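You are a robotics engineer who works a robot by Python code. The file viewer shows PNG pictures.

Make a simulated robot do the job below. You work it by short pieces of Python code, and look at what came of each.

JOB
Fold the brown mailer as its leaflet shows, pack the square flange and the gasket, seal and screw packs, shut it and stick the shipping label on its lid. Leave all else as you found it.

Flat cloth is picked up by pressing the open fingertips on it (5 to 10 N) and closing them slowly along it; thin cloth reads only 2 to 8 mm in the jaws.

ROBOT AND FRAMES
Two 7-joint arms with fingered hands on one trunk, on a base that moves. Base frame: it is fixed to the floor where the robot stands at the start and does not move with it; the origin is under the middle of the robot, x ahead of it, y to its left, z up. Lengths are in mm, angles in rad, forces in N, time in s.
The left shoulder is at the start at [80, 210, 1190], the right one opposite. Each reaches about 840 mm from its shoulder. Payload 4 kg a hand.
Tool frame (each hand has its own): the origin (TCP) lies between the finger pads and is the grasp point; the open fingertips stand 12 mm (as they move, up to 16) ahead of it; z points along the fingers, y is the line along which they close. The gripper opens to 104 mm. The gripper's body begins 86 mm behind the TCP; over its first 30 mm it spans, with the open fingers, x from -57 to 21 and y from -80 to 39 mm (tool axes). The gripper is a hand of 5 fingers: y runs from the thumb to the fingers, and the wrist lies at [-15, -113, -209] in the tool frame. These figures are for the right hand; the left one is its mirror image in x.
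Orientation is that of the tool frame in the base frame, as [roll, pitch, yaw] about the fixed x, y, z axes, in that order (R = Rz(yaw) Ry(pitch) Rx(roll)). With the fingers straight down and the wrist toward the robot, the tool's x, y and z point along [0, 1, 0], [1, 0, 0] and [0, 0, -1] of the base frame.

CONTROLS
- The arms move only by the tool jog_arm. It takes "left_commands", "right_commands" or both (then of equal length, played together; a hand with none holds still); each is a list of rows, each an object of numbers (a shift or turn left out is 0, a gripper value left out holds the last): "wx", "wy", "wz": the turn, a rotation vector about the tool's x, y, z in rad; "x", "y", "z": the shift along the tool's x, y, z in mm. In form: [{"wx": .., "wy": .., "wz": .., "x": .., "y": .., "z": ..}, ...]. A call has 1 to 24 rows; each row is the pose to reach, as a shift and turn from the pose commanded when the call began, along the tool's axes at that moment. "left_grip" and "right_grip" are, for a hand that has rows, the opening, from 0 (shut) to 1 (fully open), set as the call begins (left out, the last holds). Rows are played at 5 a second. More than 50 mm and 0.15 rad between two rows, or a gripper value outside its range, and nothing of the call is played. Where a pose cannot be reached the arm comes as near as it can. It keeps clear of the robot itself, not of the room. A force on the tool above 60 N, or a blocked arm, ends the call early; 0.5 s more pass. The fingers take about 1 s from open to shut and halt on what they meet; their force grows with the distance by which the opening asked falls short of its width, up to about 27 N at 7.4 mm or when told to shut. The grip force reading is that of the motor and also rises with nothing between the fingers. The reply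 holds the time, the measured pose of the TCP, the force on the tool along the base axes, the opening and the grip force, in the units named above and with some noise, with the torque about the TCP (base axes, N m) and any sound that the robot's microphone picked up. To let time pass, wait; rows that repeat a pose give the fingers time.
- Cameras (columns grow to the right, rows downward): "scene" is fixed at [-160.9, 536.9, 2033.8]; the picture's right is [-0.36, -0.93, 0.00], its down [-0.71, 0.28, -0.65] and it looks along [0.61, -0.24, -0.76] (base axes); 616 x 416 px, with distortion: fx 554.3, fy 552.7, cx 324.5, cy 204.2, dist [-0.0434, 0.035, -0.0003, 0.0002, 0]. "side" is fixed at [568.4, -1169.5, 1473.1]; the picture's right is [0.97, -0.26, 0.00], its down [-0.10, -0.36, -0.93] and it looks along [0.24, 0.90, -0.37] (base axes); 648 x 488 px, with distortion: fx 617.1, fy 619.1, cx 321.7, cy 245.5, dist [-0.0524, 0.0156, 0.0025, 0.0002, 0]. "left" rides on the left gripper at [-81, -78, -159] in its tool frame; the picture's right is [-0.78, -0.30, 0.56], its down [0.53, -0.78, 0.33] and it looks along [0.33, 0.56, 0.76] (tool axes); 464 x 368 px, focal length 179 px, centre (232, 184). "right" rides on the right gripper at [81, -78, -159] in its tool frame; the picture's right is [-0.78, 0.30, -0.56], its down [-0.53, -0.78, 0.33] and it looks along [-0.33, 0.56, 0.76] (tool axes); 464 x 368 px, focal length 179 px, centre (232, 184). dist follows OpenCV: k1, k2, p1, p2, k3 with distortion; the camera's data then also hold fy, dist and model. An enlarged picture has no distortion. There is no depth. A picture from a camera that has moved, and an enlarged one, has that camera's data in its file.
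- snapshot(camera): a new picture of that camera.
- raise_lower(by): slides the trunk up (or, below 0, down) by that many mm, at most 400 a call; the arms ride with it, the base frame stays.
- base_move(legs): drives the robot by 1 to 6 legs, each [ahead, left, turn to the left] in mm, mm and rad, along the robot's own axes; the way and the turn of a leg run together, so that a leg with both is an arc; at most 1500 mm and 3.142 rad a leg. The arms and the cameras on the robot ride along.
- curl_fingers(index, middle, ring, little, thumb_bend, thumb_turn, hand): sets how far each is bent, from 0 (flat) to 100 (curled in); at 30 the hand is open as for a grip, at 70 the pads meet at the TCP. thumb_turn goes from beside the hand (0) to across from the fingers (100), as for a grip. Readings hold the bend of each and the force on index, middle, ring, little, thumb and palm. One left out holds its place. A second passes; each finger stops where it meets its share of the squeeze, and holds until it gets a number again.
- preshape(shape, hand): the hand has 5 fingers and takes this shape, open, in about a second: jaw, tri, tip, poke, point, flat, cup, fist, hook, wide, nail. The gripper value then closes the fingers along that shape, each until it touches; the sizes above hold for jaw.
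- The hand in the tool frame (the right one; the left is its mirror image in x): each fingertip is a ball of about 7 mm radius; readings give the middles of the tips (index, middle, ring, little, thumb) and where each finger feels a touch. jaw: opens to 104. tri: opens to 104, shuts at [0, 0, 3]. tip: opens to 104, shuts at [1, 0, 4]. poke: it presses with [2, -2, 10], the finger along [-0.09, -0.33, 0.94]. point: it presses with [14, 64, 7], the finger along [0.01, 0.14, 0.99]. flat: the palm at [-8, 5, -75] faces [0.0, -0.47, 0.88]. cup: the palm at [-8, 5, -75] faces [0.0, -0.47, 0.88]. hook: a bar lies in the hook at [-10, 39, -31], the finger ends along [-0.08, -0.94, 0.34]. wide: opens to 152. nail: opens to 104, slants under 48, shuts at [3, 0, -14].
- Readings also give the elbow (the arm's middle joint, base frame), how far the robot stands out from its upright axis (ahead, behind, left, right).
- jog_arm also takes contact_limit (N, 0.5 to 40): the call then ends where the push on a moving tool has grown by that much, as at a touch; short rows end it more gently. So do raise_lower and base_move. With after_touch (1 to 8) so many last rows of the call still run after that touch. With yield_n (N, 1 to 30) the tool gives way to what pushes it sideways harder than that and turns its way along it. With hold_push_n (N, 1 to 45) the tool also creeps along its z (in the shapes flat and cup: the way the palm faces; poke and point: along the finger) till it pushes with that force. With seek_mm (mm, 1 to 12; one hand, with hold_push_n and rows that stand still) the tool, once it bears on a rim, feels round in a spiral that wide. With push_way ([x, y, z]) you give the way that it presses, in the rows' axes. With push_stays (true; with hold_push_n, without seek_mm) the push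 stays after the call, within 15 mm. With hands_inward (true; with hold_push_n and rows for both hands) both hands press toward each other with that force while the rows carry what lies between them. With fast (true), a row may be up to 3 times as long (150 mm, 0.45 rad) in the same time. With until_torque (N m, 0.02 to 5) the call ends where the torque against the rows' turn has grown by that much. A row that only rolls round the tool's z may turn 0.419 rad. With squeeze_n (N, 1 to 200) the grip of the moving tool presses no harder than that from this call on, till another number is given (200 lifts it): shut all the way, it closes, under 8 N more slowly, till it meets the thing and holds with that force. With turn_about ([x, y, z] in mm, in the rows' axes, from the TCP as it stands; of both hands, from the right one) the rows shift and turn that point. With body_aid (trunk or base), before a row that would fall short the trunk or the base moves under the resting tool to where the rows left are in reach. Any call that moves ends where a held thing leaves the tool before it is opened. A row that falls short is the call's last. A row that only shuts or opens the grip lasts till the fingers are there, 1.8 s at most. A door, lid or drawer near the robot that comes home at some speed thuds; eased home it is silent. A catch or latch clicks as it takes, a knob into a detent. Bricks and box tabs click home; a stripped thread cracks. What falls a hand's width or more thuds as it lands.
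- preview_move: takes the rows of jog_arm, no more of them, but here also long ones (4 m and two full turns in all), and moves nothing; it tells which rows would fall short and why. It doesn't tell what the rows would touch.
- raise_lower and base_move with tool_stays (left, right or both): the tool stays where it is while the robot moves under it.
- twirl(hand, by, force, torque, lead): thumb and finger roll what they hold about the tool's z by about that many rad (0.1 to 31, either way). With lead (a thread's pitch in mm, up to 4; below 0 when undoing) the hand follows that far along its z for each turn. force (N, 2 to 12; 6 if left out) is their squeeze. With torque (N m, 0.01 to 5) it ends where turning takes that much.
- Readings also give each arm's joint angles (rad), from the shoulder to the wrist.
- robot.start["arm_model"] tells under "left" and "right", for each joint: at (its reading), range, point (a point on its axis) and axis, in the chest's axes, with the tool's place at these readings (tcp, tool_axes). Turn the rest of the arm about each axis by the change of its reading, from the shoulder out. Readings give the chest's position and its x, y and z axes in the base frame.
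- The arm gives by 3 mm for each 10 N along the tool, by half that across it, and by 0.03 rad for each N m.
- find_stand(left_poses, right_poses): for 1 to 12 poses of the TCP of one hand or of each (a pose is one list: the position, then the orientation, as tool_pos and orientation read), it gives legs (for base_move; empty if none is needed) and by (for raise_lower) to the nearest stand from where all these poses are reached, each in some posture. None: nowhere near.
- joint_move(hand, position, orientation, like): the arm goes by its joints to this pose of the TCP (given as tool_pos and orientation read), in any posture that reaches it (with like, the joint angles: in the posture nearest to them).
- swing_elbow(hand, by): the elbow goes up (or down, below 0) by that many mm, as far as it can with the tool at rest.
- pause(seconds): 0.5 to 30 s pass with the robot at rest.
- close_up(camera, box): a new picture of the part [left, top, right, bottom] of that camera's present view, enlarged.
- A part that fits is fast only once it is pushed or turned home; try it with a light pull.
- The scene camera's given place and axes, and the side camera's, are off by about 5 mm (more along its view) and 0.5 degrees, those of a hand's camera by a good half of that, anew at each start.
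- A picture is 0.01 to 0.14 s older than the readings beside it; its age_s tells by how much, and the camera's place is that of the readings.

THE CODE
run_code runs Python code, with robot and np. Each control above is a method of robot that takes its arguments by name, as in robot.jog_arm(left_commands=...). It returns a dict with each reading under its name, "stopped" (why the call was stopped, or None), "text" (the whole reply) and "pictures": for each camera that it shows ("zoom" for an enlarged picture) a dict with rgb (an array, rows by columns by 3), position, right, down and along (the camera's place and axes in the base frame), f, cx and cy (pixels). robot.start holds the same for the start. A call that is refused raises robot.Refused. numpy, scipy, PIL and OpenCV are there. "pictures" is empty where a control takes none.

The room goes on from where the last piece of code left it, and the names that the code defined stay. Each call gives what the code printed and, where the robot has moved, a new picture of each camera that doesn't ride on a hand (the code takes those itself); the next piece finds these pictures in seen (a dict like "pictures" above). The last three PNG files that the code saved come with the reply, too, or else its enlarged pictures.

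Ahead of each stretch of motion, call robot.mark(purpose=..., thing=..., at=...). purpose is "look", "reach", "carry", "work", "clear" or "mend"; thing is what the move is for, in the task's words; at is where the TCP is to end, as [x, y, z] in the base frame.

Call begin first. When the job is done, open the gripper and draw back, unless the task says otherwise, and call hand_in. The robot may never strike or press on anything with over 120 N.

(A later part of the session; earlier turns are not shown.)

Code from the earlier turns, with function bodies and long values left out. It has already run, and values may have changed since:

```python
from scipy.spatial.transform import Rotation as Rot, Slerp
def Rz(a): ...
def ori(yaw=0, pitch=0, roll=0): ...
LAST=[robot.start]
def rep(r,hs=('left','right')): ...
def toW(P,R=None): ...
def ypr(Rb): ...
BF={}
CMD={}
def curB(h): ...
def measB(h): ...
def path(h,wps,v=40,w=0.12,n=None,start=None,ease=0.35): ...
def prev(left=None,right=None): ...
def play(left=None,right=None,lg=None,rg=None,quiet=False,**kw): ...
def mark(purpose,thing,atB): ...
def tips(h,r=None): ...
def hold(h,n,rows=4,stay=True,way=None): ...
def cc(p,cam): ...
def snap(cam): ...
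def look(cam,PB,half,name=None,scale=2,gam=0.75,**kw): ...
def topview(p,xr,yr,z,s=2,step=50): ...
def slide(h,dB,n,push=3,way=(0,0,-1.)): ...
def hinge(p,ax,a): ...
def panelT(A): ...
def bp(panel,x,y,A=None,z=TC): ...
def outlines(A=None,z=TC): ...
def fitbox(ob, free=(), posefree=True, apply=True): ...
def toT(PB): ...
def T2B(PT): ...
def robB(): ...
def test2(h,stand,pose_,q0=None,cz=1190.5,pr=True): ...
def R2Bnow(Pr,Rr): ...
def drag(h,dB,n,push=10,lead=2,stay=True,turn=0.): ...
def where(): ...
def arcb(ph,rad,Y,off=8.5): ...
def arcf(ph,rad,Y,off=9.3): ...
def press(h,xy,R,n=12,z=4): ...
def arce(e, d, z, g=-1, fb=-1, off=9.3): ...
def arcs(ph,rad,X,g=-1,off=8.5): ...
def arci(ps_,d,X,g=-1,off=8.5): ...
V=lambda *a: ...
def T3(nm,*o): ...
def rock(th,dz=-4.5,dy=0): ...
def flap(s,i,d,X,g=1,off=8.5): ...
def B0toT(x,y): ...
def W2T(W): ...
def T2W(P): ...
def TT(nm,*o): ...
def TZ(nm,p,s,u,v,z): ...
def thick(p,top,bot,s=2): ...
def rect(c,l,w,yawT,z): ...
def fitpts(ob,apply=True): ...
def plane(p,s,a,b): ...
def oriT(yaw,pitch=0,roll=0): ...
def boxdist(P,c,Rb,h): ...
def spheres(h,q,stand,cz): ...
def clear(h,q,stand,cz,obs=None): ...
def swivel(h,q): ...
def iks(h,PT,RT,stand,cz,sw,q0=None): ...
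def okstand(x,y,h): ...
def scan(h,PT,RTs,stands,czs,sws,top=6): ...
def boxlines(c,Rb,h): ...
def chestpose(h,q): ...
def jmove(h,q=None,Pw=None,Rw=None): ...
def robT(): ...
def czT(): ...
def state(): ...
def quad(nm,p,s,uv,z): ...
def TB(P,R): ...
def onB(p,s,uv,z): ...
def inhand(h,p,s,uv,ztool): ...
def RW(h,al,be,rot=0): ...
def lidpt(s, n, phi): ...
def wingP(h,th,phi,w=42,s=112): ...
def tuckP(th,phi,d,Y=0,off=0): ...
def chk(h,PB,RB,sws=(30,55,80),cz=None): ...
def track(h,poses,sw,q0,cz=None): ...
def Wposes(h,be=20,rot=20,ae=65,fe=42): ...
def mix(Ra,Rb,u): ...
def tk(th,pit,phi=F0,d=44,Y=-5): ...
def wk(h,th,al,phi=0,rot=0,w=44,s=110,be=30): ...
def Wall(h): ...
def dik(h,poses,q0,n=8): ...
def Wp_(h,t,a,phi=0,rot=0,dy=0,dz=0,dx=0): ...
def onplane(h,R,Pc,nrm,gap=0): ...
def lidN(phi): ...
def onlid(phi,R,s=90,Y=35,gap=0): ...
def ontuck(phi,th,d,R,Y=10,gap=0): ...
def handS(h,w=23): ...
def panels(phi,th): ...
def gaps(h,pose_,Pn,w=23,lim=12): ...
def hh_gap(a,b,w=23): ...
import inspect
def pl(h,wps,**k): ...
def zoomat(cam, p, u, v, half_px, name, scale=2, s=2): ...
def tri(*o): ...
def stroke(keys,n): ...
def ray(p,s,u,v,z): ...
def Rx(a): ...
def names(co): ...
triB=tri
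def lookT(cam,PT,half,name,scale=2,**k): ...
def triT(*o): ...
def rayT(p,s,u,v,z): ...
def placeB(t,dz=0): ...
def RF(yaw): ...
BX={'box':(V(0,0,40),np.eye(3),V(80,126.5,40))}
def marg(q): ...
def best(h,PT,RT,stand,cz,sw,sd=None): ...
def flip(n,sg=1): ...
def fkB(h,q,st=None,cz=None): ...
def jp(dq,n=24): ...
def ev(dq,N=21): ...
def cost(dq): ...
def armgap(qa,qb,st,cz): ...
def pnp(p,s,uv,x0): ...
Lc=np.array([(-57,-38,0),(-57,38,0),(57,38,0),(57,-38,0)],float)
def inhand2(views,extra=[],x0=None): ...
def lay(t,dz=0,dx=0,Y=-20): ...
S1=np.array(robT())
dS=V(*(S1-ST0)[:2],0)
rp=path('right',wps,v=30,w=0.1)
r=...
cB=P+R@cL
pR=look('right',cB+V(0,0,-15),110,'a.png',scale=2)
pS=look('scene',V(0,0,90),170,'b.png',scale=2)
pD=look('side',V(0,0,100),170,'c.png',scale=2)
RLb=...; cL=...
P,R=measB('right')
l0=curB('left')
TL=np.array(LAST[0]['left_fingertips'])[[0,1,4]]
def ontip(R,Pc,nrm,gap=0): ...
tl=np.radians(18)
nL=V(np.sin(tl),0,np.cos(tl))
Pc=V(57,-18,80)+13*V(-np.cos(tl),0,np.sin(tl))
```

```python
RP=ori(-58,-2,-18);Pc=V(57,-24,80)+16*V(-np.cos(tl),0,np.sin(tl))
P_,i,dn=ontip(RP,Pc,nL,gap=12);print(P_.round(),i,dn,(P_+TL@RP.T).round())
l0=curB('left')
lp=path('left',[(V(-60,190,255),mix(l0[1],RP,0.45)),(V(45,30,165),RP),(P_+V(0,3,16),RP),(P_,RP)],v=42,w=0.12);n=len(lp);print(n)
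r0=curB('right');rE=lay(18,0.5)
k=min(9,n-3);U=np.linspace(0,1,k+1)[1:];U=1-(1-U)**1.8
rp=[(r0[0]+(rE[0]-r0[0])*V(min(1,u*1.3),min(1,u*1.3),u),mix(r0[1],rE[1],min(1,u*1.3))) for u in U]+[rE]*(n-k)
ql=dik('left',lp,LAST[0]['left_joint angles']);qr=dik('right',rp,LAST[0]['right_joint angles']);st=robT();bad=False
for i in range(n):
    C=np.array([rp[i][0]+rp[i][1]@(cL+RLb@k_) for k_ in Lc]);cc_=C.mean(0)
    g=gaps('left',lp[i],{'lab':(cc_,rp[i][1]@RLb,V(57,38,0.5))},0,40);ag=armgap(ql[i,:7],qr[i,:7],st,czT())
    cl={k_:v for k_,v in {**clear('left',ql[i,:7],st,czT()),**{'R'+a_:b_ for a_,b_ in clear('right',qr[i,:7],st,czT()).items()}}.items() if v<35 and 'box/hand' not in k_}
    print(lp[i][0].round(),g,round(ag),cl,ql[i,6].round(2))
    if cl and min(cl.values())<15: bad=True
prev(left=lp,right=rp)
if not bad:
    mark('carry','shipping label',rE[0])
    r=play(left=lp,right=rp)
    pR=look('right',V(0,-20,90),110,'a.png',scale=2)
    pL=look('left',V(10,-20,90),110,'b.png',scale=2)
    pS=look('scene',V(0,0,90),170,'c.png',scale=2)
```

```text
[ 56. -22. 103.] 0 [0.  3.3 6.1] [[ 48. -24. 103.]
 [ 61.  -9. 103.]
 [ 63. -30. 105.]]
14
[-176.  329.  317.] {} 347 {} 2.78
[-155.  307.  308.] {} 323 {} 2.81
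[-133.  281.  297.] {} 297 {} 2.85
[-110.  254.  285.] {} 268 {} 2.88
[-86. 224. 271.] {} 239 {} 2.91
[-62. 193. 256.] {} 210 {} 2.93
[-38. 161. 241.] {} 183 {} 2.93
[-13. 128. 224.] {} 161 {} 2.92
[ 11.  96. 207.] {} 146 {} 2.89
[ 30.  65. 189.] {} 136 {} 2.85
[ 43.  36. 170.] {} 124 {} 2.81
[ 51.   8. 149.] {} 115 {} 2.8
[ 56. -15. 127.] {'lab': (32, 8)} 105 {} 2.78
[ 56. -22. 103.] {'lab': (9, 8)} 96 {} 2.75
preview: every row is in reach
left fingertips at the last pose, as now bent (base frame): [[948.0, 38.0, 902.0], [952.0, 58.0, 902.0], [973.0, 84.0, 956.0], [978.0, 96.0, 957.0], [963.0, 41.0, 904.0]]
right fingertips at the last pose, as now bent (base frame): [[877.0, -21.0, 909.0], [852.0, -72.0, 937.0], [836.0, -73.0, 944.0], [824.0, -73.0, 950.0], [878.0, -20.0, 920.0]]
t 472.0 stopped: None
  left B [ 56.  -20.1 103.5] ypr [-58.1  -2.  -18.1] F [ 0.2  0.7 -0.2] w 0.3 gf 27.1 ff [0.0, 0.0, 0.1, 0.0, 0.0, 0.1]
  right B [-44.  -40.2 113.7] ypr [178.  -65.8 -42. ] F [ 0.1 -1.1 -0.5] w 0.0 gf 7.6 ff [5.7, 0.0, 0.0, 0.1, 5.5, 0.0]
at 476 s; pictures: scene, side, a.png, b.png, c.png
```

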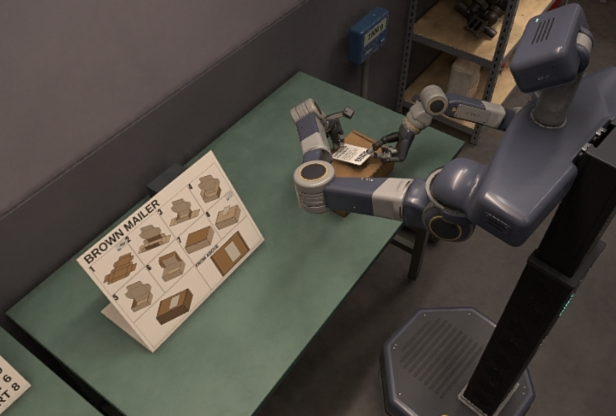

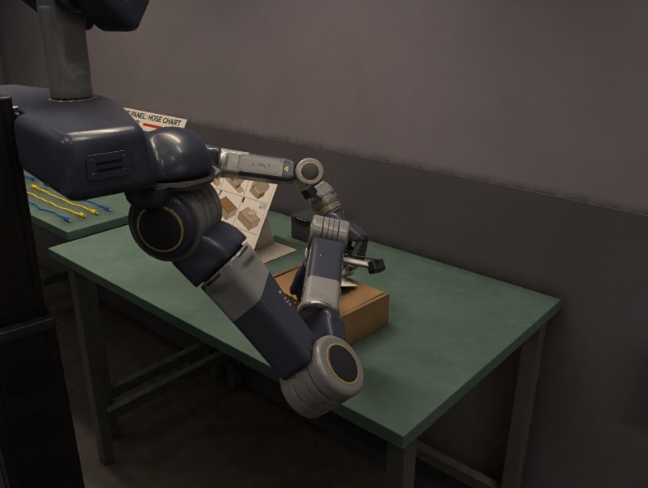

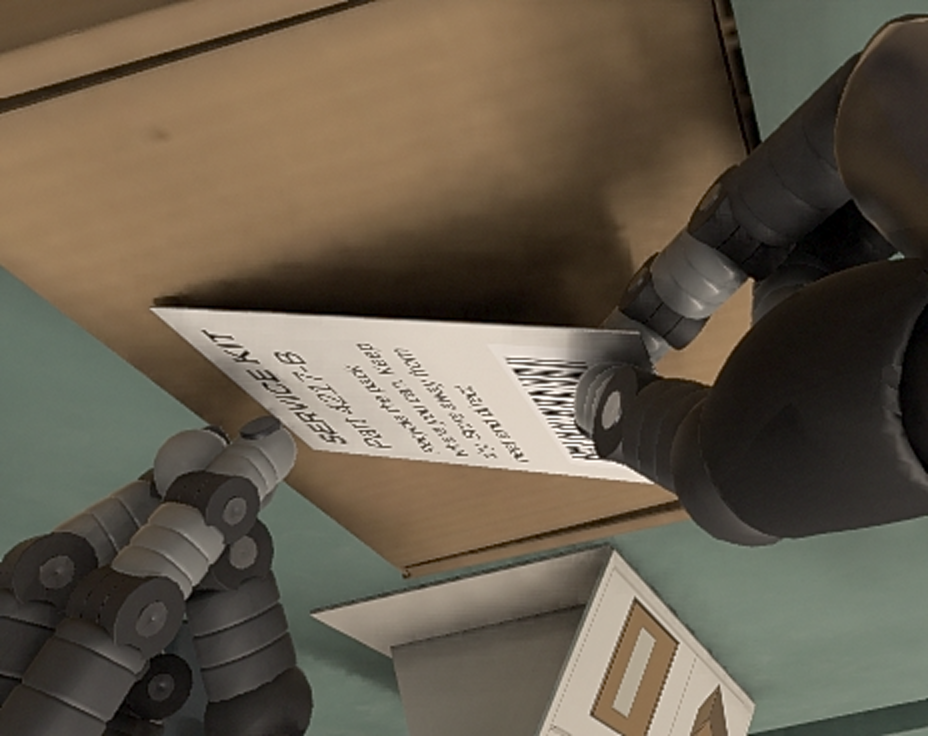

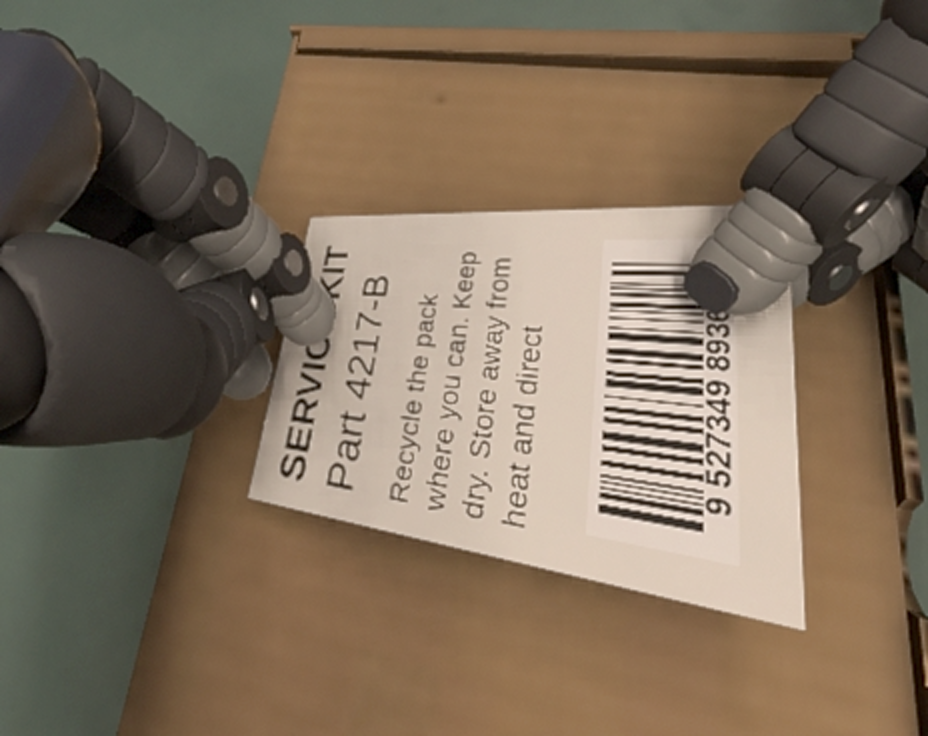

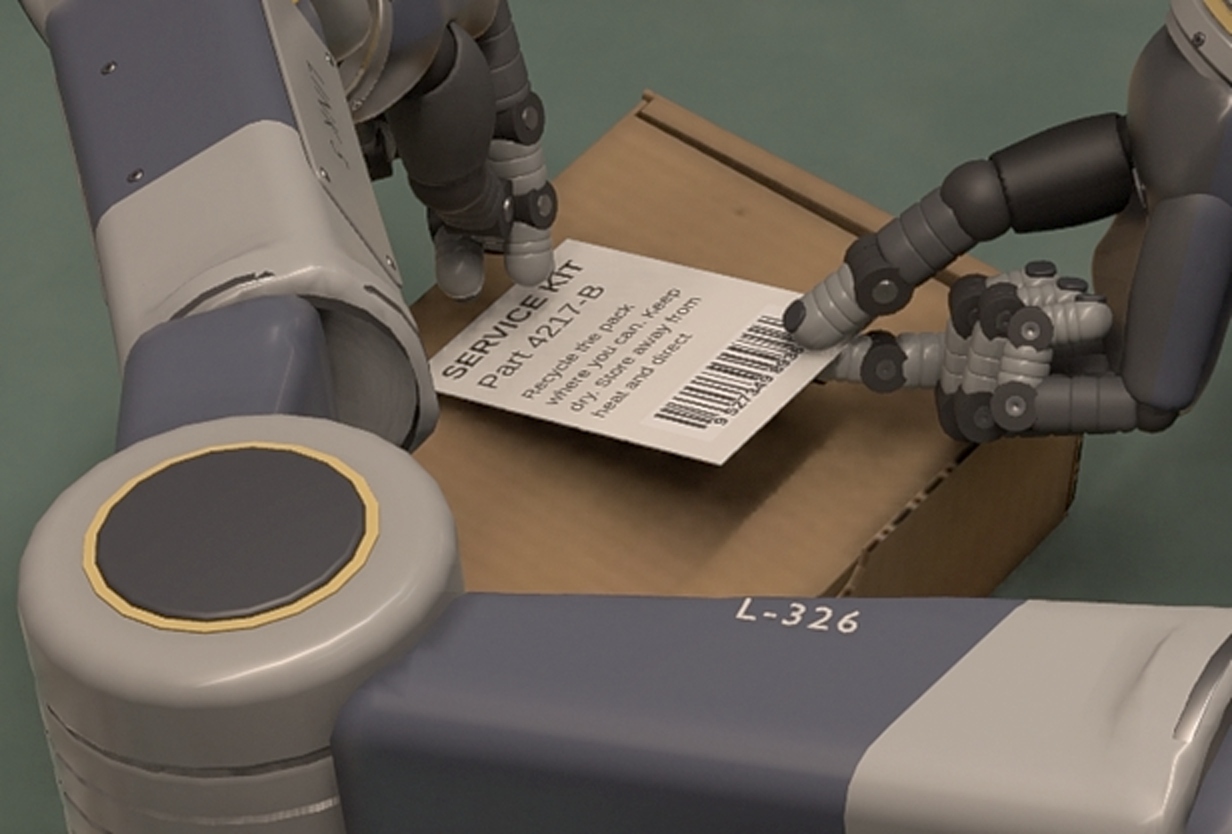

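```python
l0=curB('left')
lp=[(l0[0]-nL*d,l0[1]) for d in (4,8,11,13)]
mark('work','shipping label',lp[-1][0])
r=play(left=lp,contact_limit=2.5)
r=hold('left',4,rows=3,stay=True)
print(r['left_touch'],r['right_finger forces'])
pL=look('left',V(10,-20,90),110,'b.png',scale=2)
pR=look('right',V(0,-20,90),110,'a.png',scale=2)
```

```text
off left 1.2 0.003
t 477.9 stopped: stopped in row 4 (left hand): the force on the tool changed by as much as was asked; the commanded pose now lies on the row's line, as far along as the tool got
  left B [ 52.8 -21.8  91.7] ypr [-58.1  -2.1 -18.1] F [ 1.2 -0.3  1.3] w 0.3 gf 26.6 ff [0.1, 0.0, 0.0, 0.0, 0.0, 0.0]
t 479.0 stopped: None
  left B [ 52.9 -22.5  91.2] ypr [-58.1  -2.  -18.1] F [0.  1.  4.9] w 0.3 gf 27.7 ff [7.5, 0.0, 0.1, 0.0, 0.0, 0.0]
[[-5.8, 0.7, 2.3], None, None, None, None] [6.1, 0.1, 0.0, 0.1, 5.4, 0.0]
at 481 s; pictures: scene, side, b.png, a.png
```

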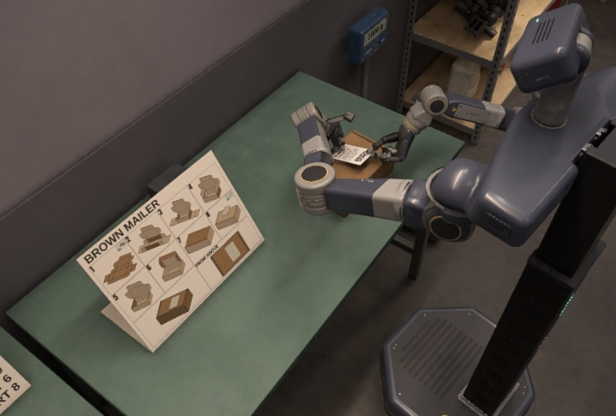

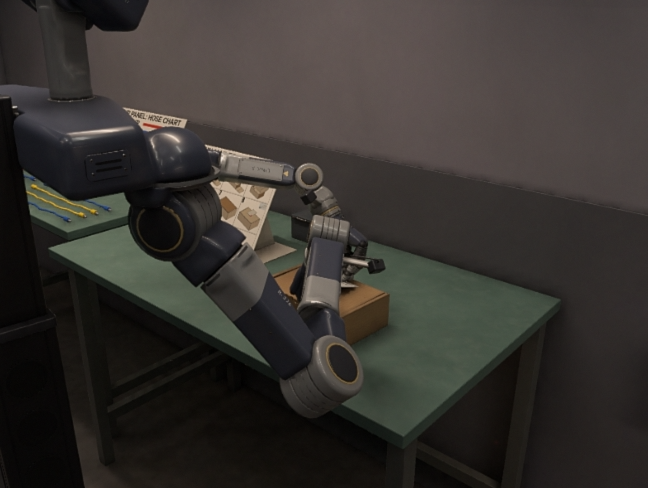

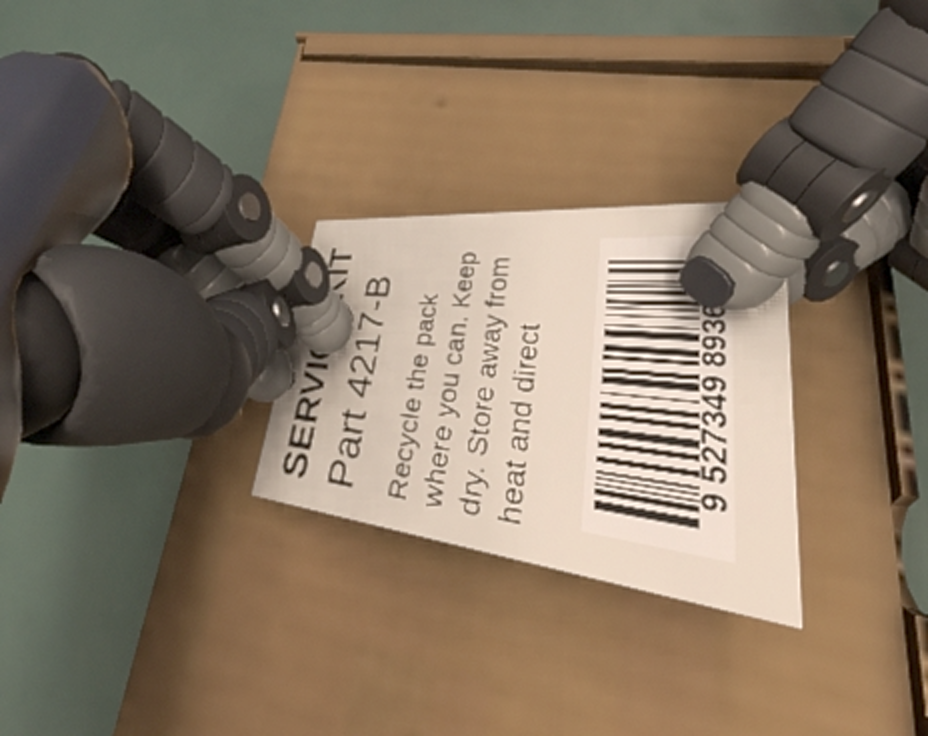

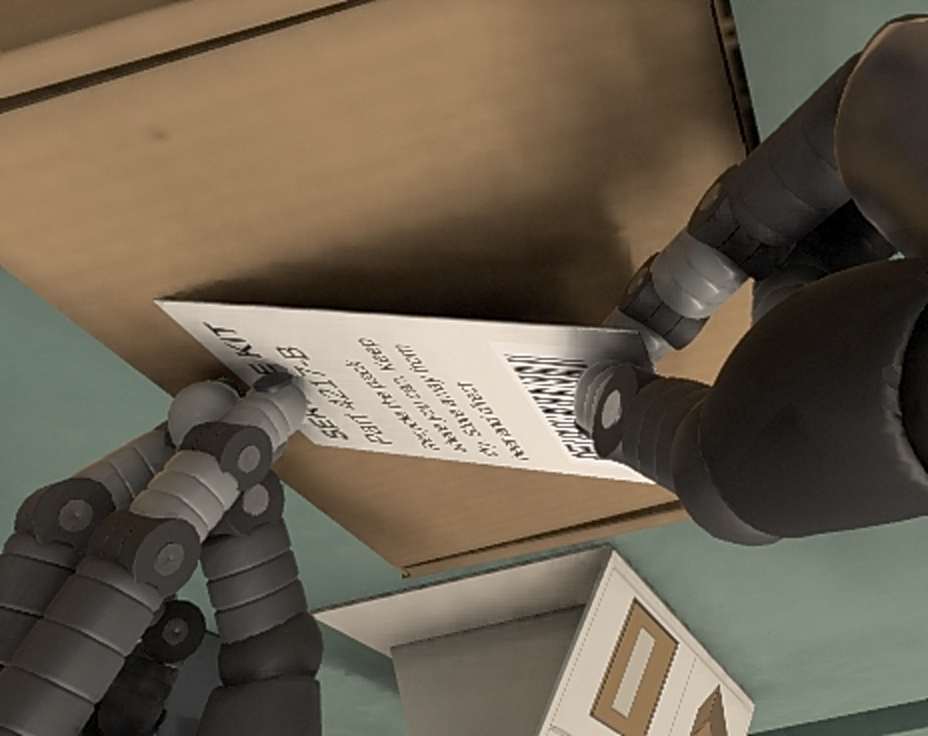

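```python
r0=curB('right');d_=V(-0.87,-0.5,0)
rp=[(r0[0]+d_*a_+V(0,0,b_),r0[1]) for a_,b_ in ((0,0.5),(0,1),(2,1.5),(7,2),(14,2.5),(23,3),(34,5),(47,10),(62,20),(76,33),(86,44))]
print([gaps('right',p,BX,10,12) for p in rp])
qr=dik('right',rp,LAST[0]['right_joint angles']);print(qr[-1].round(2),{k:v for k,v in clear('right',qr[-1,:7],robT(),czT()).items() if v<50})
mark('clear','shipping label',rp[-1][0])
r=play(right=rp,rg=0.06)
rep(r,['left']);print(r['left_touch'])
pL=look('left',V(10,-20,85),110,'b.png',scale=2)
pR=look('right',V(0,-20,80),130,'a.png',scale=2)
pS=look('scene',V(0,0,80),170,'c.png',scale=2)
```

```text
[{'box': (4, 2)}, {'box': (4, 2)}, {'box': (5, 2)}, {'box': (7, 2)}, {'box': (9, 1)}, {'box': (9, 1)}, {}, {}, {}, {}, {}]
[ 1.21  0.78 -1.47  2.14 -2.    1.42  0.11 46.79] {}
t 485.3 stopped: None
  right B [-117.4  -83.8  157.2] ypr [178.  -65.8 -41.9] F [-0.1  0.6  1.4] w 3.6 gf 0.0 ff [0.1, 0.0, 0.0, 0.0, 0.0, 0.0]
t 485.3 stopped: None
  left B [ 53.2 -20.7  87.4] ypr [-58.1  -2.  -18. ] F [0.1 0.8 5.9] w 0.3 gf 26.7 ff [6.8, 0.0, 0.0, 0.0, 0.0, 0.0]
[[-6.1, 2.4, 1.3], None, None, None, None]
at 485 s; pictures: scene, side, b.png, a.png, c.png
```

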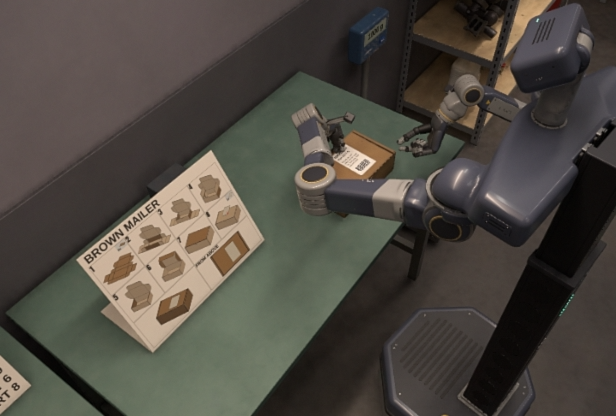

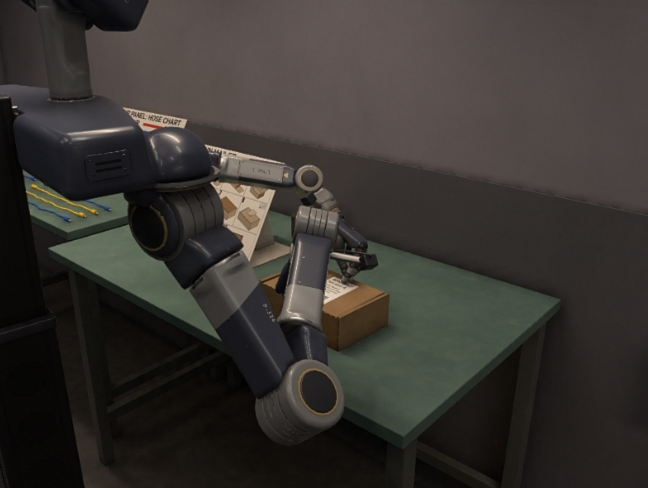

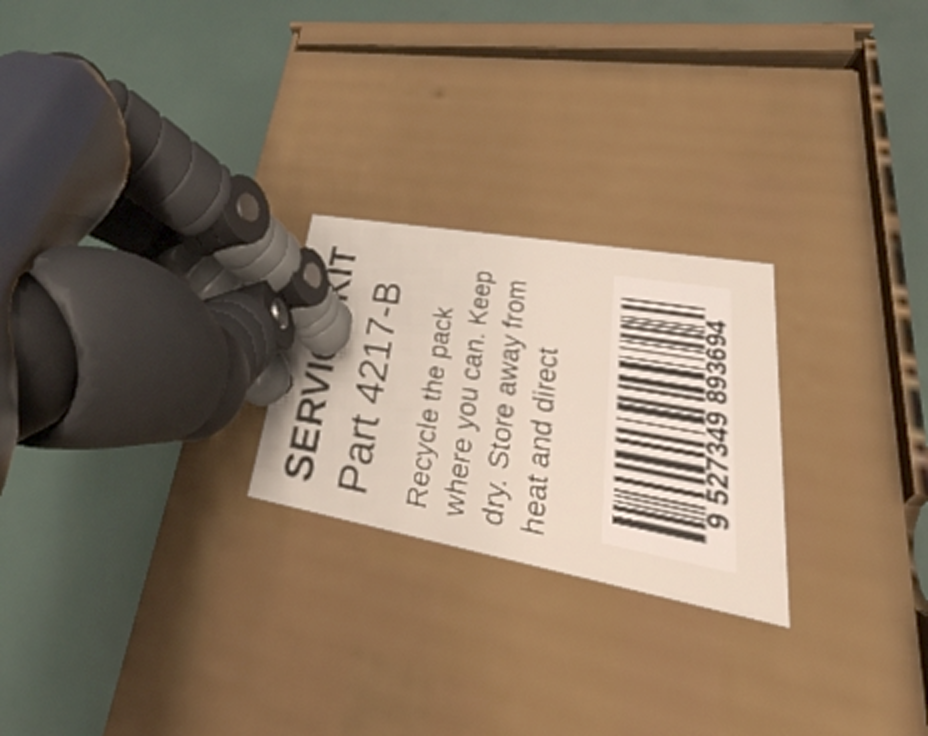

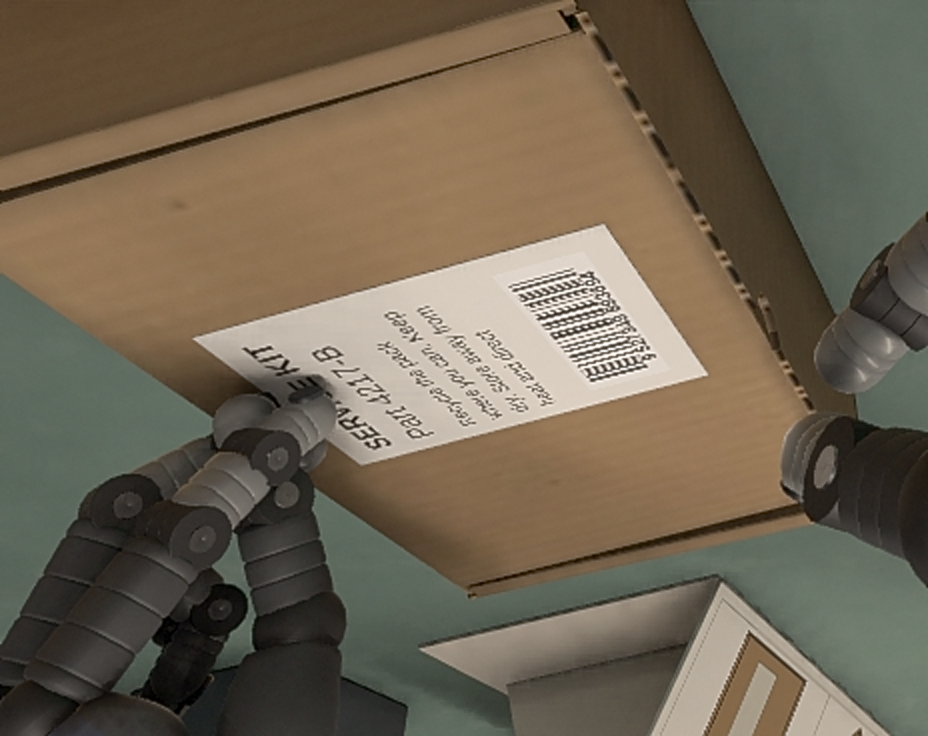

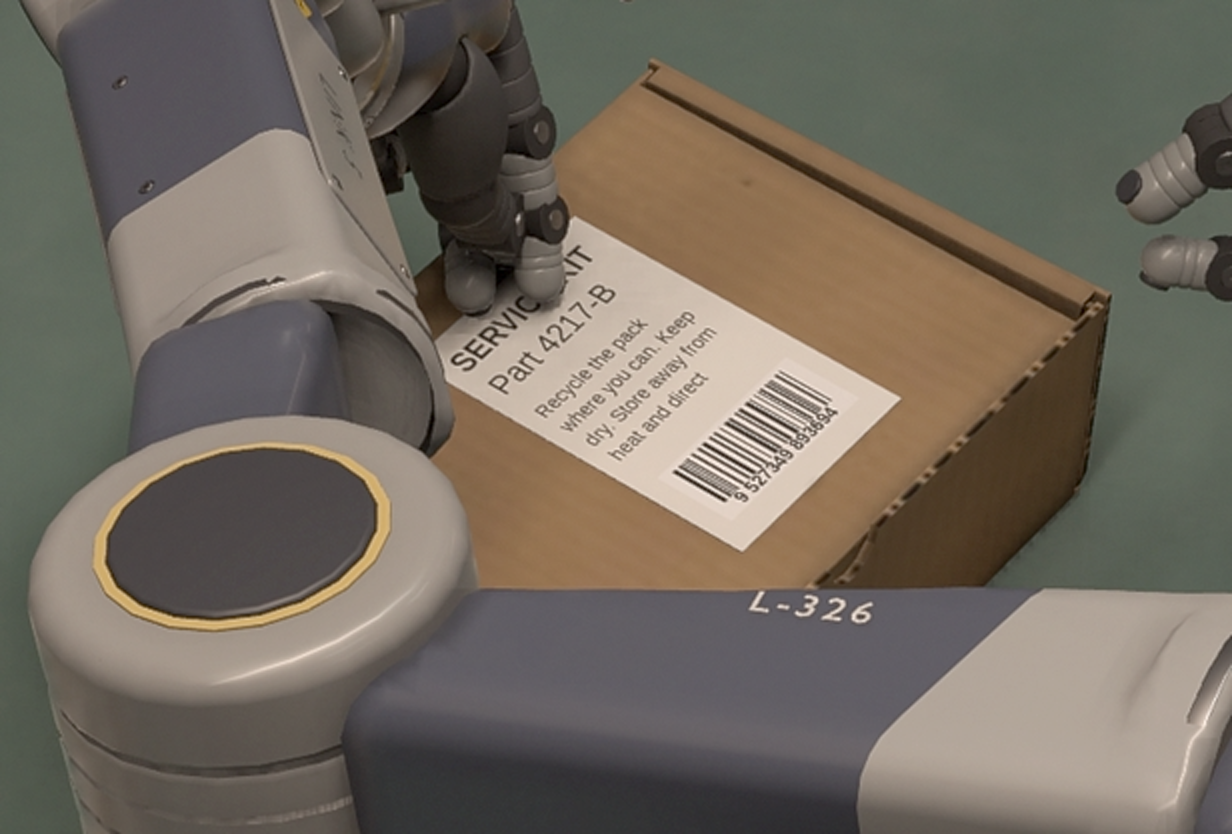

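```python
nr=triB((pS,2,901,398),(pL,2,773,264),(pR,2,607,224));nl=triB((pS,2,743,552),(pL,2,790,628),(pR,2,709,374))
fr=triB((pS,2,576,215),(pL,2,312,214),(pR,2,192,338));fl=triB((pL,2,247,495),(pR,2,360,465))
C=np.array([nr,nl,fl,fr]);print(C.round(1),C.mean(0).round(1),'yaw %.1f'%np.degrees(np.arctan2(*((fr+fl)-(nr+nl))[[1,0]])))
print('box corners',triB((pS,2,653,60),(pL,2,290,22)).round(1),triB((pS,2,1112,296),(pL,2,873,24)).round(1),'lid front right',triB((pS,2,1068,322),(pL,2,857,71)).round(1))
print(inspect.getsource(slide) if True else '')
```

```text
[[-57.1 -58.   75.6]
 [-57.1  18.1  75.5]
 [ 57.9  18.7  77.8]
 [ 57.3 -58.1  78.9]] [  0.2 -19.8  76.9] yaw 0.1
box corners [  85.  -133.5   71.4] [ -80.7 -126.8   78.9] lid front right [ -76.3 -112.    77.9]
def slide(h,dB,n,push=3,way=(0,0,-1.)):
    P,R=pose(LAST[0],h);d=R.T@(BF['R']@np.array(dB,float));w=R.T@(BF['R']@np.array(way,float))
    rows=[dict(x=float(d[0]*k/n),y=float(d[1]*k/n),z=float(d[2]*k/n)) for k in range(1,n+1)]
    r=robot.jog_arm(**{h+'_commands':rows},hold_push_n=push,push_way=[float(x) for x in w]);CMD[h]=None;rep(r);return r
at 485 s; pictures: none, as the robot has not moved
```

```python
mark('work','shipping label',V(53,-42,87))
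r=slide('left',V(0,-21,0),4,push=7)
pL=look('left',V(10,-20,80),110,'b.png',scale=2)
pS=look('scene',V(0,0,80),170,'c.png',scale=2)
pR=look('right',V(0,-20,80),130,'a.png',scale=2)
```

```text
t 486.6 stopped: None
  left B [ 54.1 -41.9  87.2] ypr [-58.1  -2.  -18.1] F [-1.   1.9  6.3] w 0.3 gf 27.7 ff [10.9, 0.0, 0.1, 0.1, 0.1, 0.0]
  right B [-118.6  -83.7  158.5] ypr [177.8 -65.8 -42.1] F [ 0.2 -0.3 -0.1] w 3.6 gf 0.0 ff [0.0, 0.1, 0.0, 0.0, 0.1, 0.1]
at 487 s; pictures: scene, side, b.png, c.png, a.png
```

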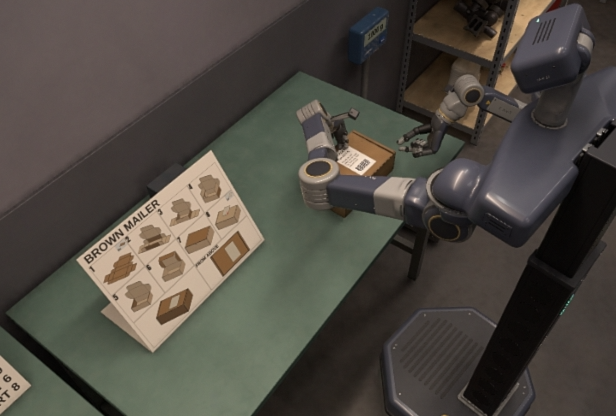

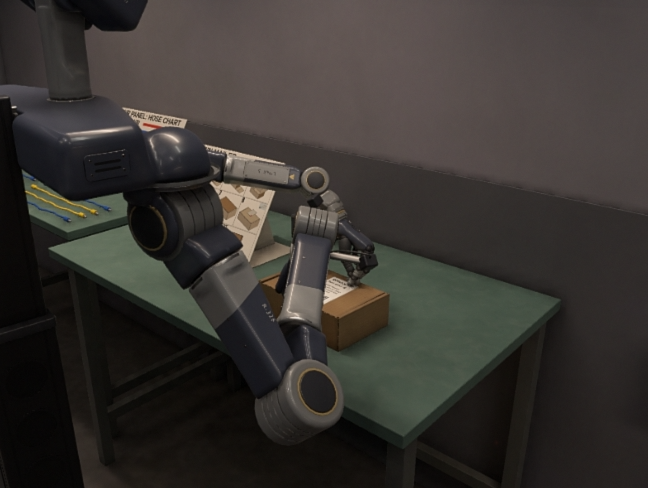

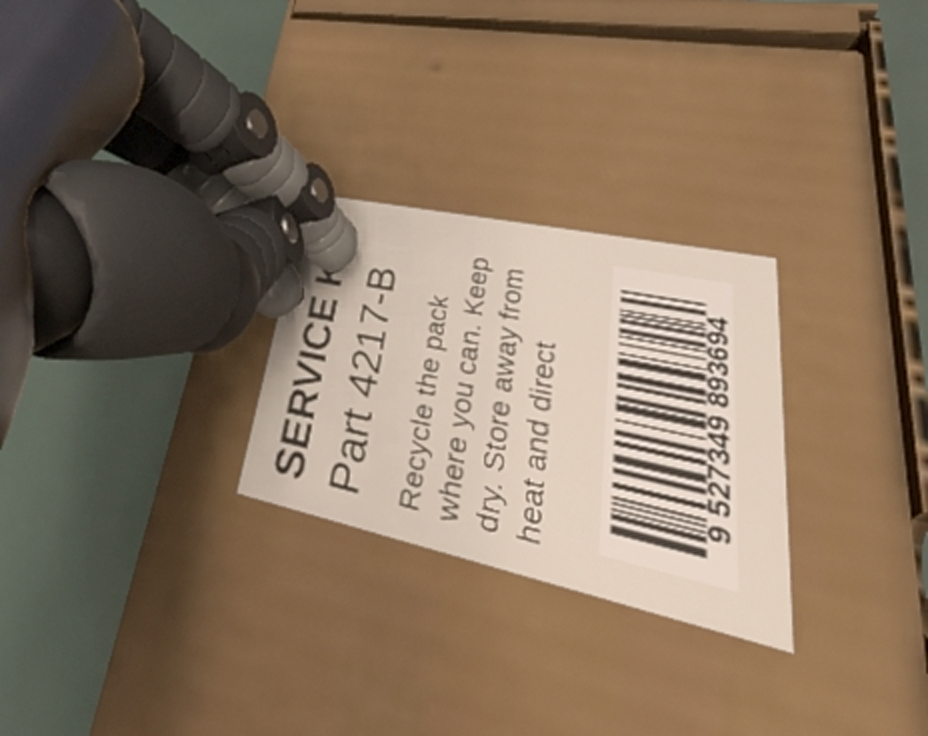

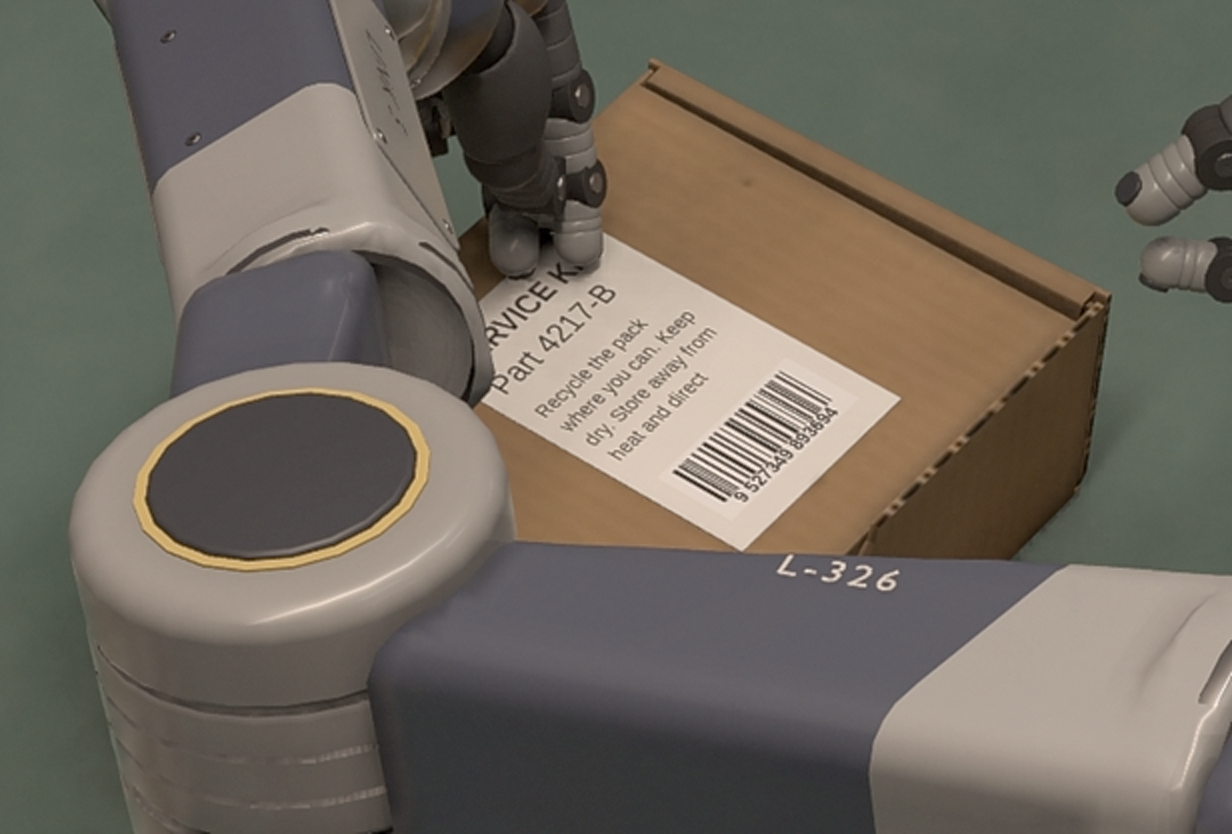

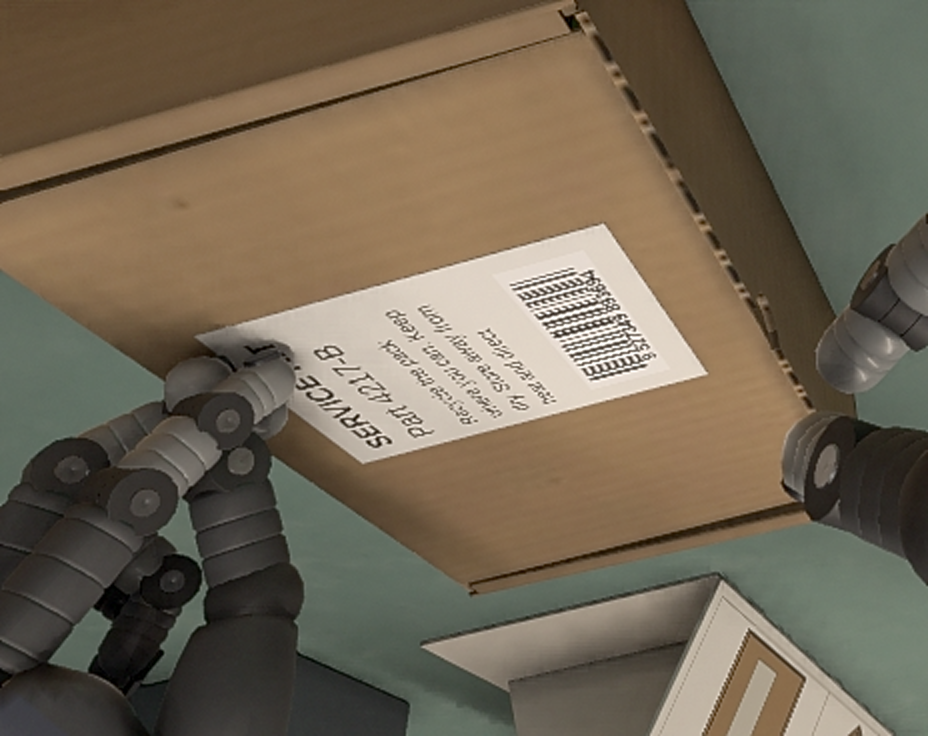

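```python
pts=[(-8,0),(-24,0),(-41,0),(-58,0),(-75,0),(-89,1),(-90,13),(-90,25),(-90,37),(-88,49),(-73,49),(-56,49),(-39,49),(-21,49),(-3,49),(-1,37),(-6,26),(-22,24),(-39,24),(-55,24),(-68,24)]
P,R=measB('left');poses=[(P+V(a_,b_,0.024*a_),R) for a_,b_ in pts]
ql=dik('left',poses,LAST[0]['left_joint angles']);qb=np.array(LAST[0]['right_joint angles'])
print('q7',ql[:,6].max().round(2),'hh',round(min(hh_gap(p,measB('right'),4) for p in poses)),round(min(armgap(q[:7],qb,robT(),czT()) for q in ql)),[{k:v for k,v in clear('left',q[:7],robT(),czT()).items() if v<40 and k!='box/hand'} for q in ql[::5]])
rows=[dict(zip('xyz',map(float,R.T@V(a_,b_,0.024*a_)))) for a_,b_ in pts]
mark('work','shipping label',poses[-1][0])
r=robot.jog_arm(left_commands=rows,hold_push_n=7,push_way=[float(x) for x in R.T@V(0,0,-1)]);CMD['left']=None;rep(r);print(r['left_touch'])
pL=look('left',V(0,-20,80),130,'b.png',scale=2)
pS=look('scene',V(0,0,80),170,'c.png',scale=2)
pR=look('right',V(0,-20,80),130,'a.png',scale=2)
```

```text
q7 3.08 hh 85 72 [{}, {}, {}, {}, {}]
t 491.3 stopped: None
  left B [-13.3 -17.9  85.3] ypr [-58.1  -1.8 -18. ] F [1.3 0.2 5.5] w 0.3 gf 26.9 ff [0.0, 0.1, 0.1, 0.0, 0.1, 0.0]
  right B [-118.6  -83.4  158.2] ypr [177.8 -65.8 -42.1] F [-1.5  0.4  0.3] w 3.6 gf 0.0 ff [0.0, 0.0, 0.0, 0.0, 0.0, 0.0]
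Traceback (most recent call last):
  File "code266", line 7, in <module>
    r=robot.jog_arm(left_commands=rows,hold_push_n=7,push_way=[float(x) for x in R.T@V(0,0,-1)]);CMD['left']=None;rep(r);print(r['left_touch'])
                                                                                                                               ~^^^^^^^^^^^^^^
KeyError: 'left_touch'
at 491 s; pictures: scene, side
```

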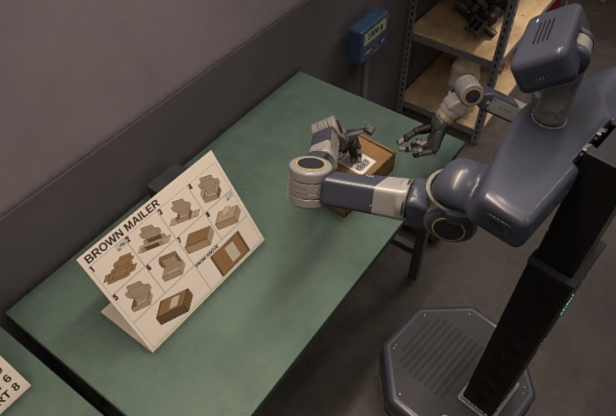

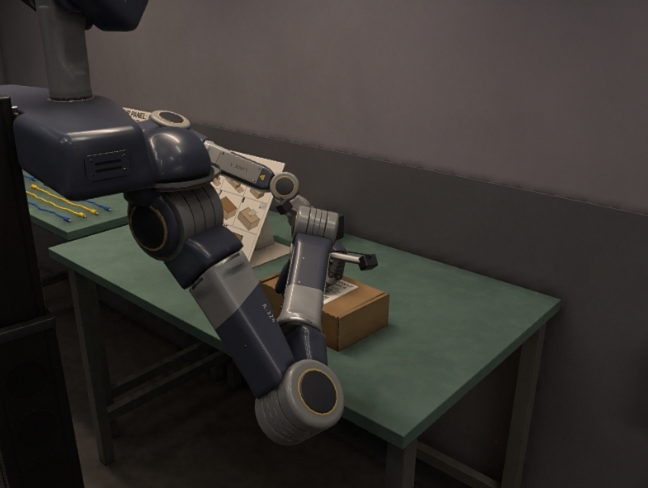

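```python
l0=measB('left');CMD['left']=(toW(l0[0]+V(0,0,-3)),BF['R']@l0[1]);r0=curB('right')
Rend=ori(-50,0,-26)
lp=[(l0[0]+V(0,0,12),l0[1])]+path('left',[(l0[0]+V(-12,22,60),mix(l0[1],Rend,0.2)),(V(-120,190,240),Rend)],v=36,start=(l0[0]+V(0,0,12),l0[1]))
rp=path('right',[(r0[0]+V(-45,-45,40),r0[1])],n=len(lp))
ql=dik('left',lp,LAST[0]['left_joint angles']);qr=dik('right',rp,LAST[0]['right_joint angles'])
print(len(lp),ql[-1].round(2),qr[-1].round(2),round(min(armgap(a_[:7],b_[:7],robT(),czT()) for a_,b_ in zip(ql,qr))),[{k:v for k,v in clear('left',q[:7],robT(),czT()).items() if v<40} for q in ql[2::3]],{k:v for k,v in clear('right',qr[-1,:7],robT(),czT()).items() if v<50})
assert np.linalg.norm(lp[1][0]-lp[0][0])<45
prev(left=lp,right=rp)
mark('clear','shipping label',lp[-1][0])
r=play(left=lp,right=rp,lg=1,rg=1)
state()
pS=look('scene',V(0,0,50),190,'a.png',scale=2)
pD=look('side',V(0,0,50),190,'b.png',scale=2)
pR=look('right',V(-10,0,60),190,'c.png',scale=2)
```

```text
10 [ 1.3   1.74 -1.62  1.83 -0.78  0.99  2.81 99.36] [ 1.44  0.85 -1.38  2.28 -1.77  1.55  0.05 48.31] 107 [{}, {}, {}] {}
preview: every row is in reach
left fingertips at the last pose, as now bent (base frame): [[689.0, 132.0, 1043.0], [690.0, 150.0, 1039.0], [708.0, 187.0, 1088.0], [710.0, 200.0, 1088.0], [705.0, 136.0, 1044.0]]
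right fingertips at the last pose, as now bent (base frame): [[814.0, -157.0, 988.0], [797.0, -197.0, 1019.0], [780.0, -199.0, 1029.0], [769.0, -200.0, 1035.0], [820.0, -154.0, 1008.0]]
t 493.9 stopped: None
  left B [-121.3  190.2  243.3] ypr [-49.7  -0.  -25.9] F [-0.3 -0.7 -0.2] w 98.2 gf 0.0 ff [0.0, 0.0, 0.1, 0.0, 0.1, 0.0]
  right B [-164.  -128.1  198.7] ypr [178.  -65.7 -42. ] F [ 0.2  0.2 -0.3] w 103.5 gf 0.1 ff [0.0, 0.0, 0.1, 0.0, 0.0, 0.1]
stand [-309.9  447.8   -8.3] cz 400
  left T [103.6 568.3 243.3] yprT [-53.1  -0.  -25.9] sw 101 {}
  right T [ 42.3 253.  198.7] yprT [174.6 -65.7 -42. ] sw 48 {}
at 494 s; pictures: scene, side, a.png, b.png, c.png
```

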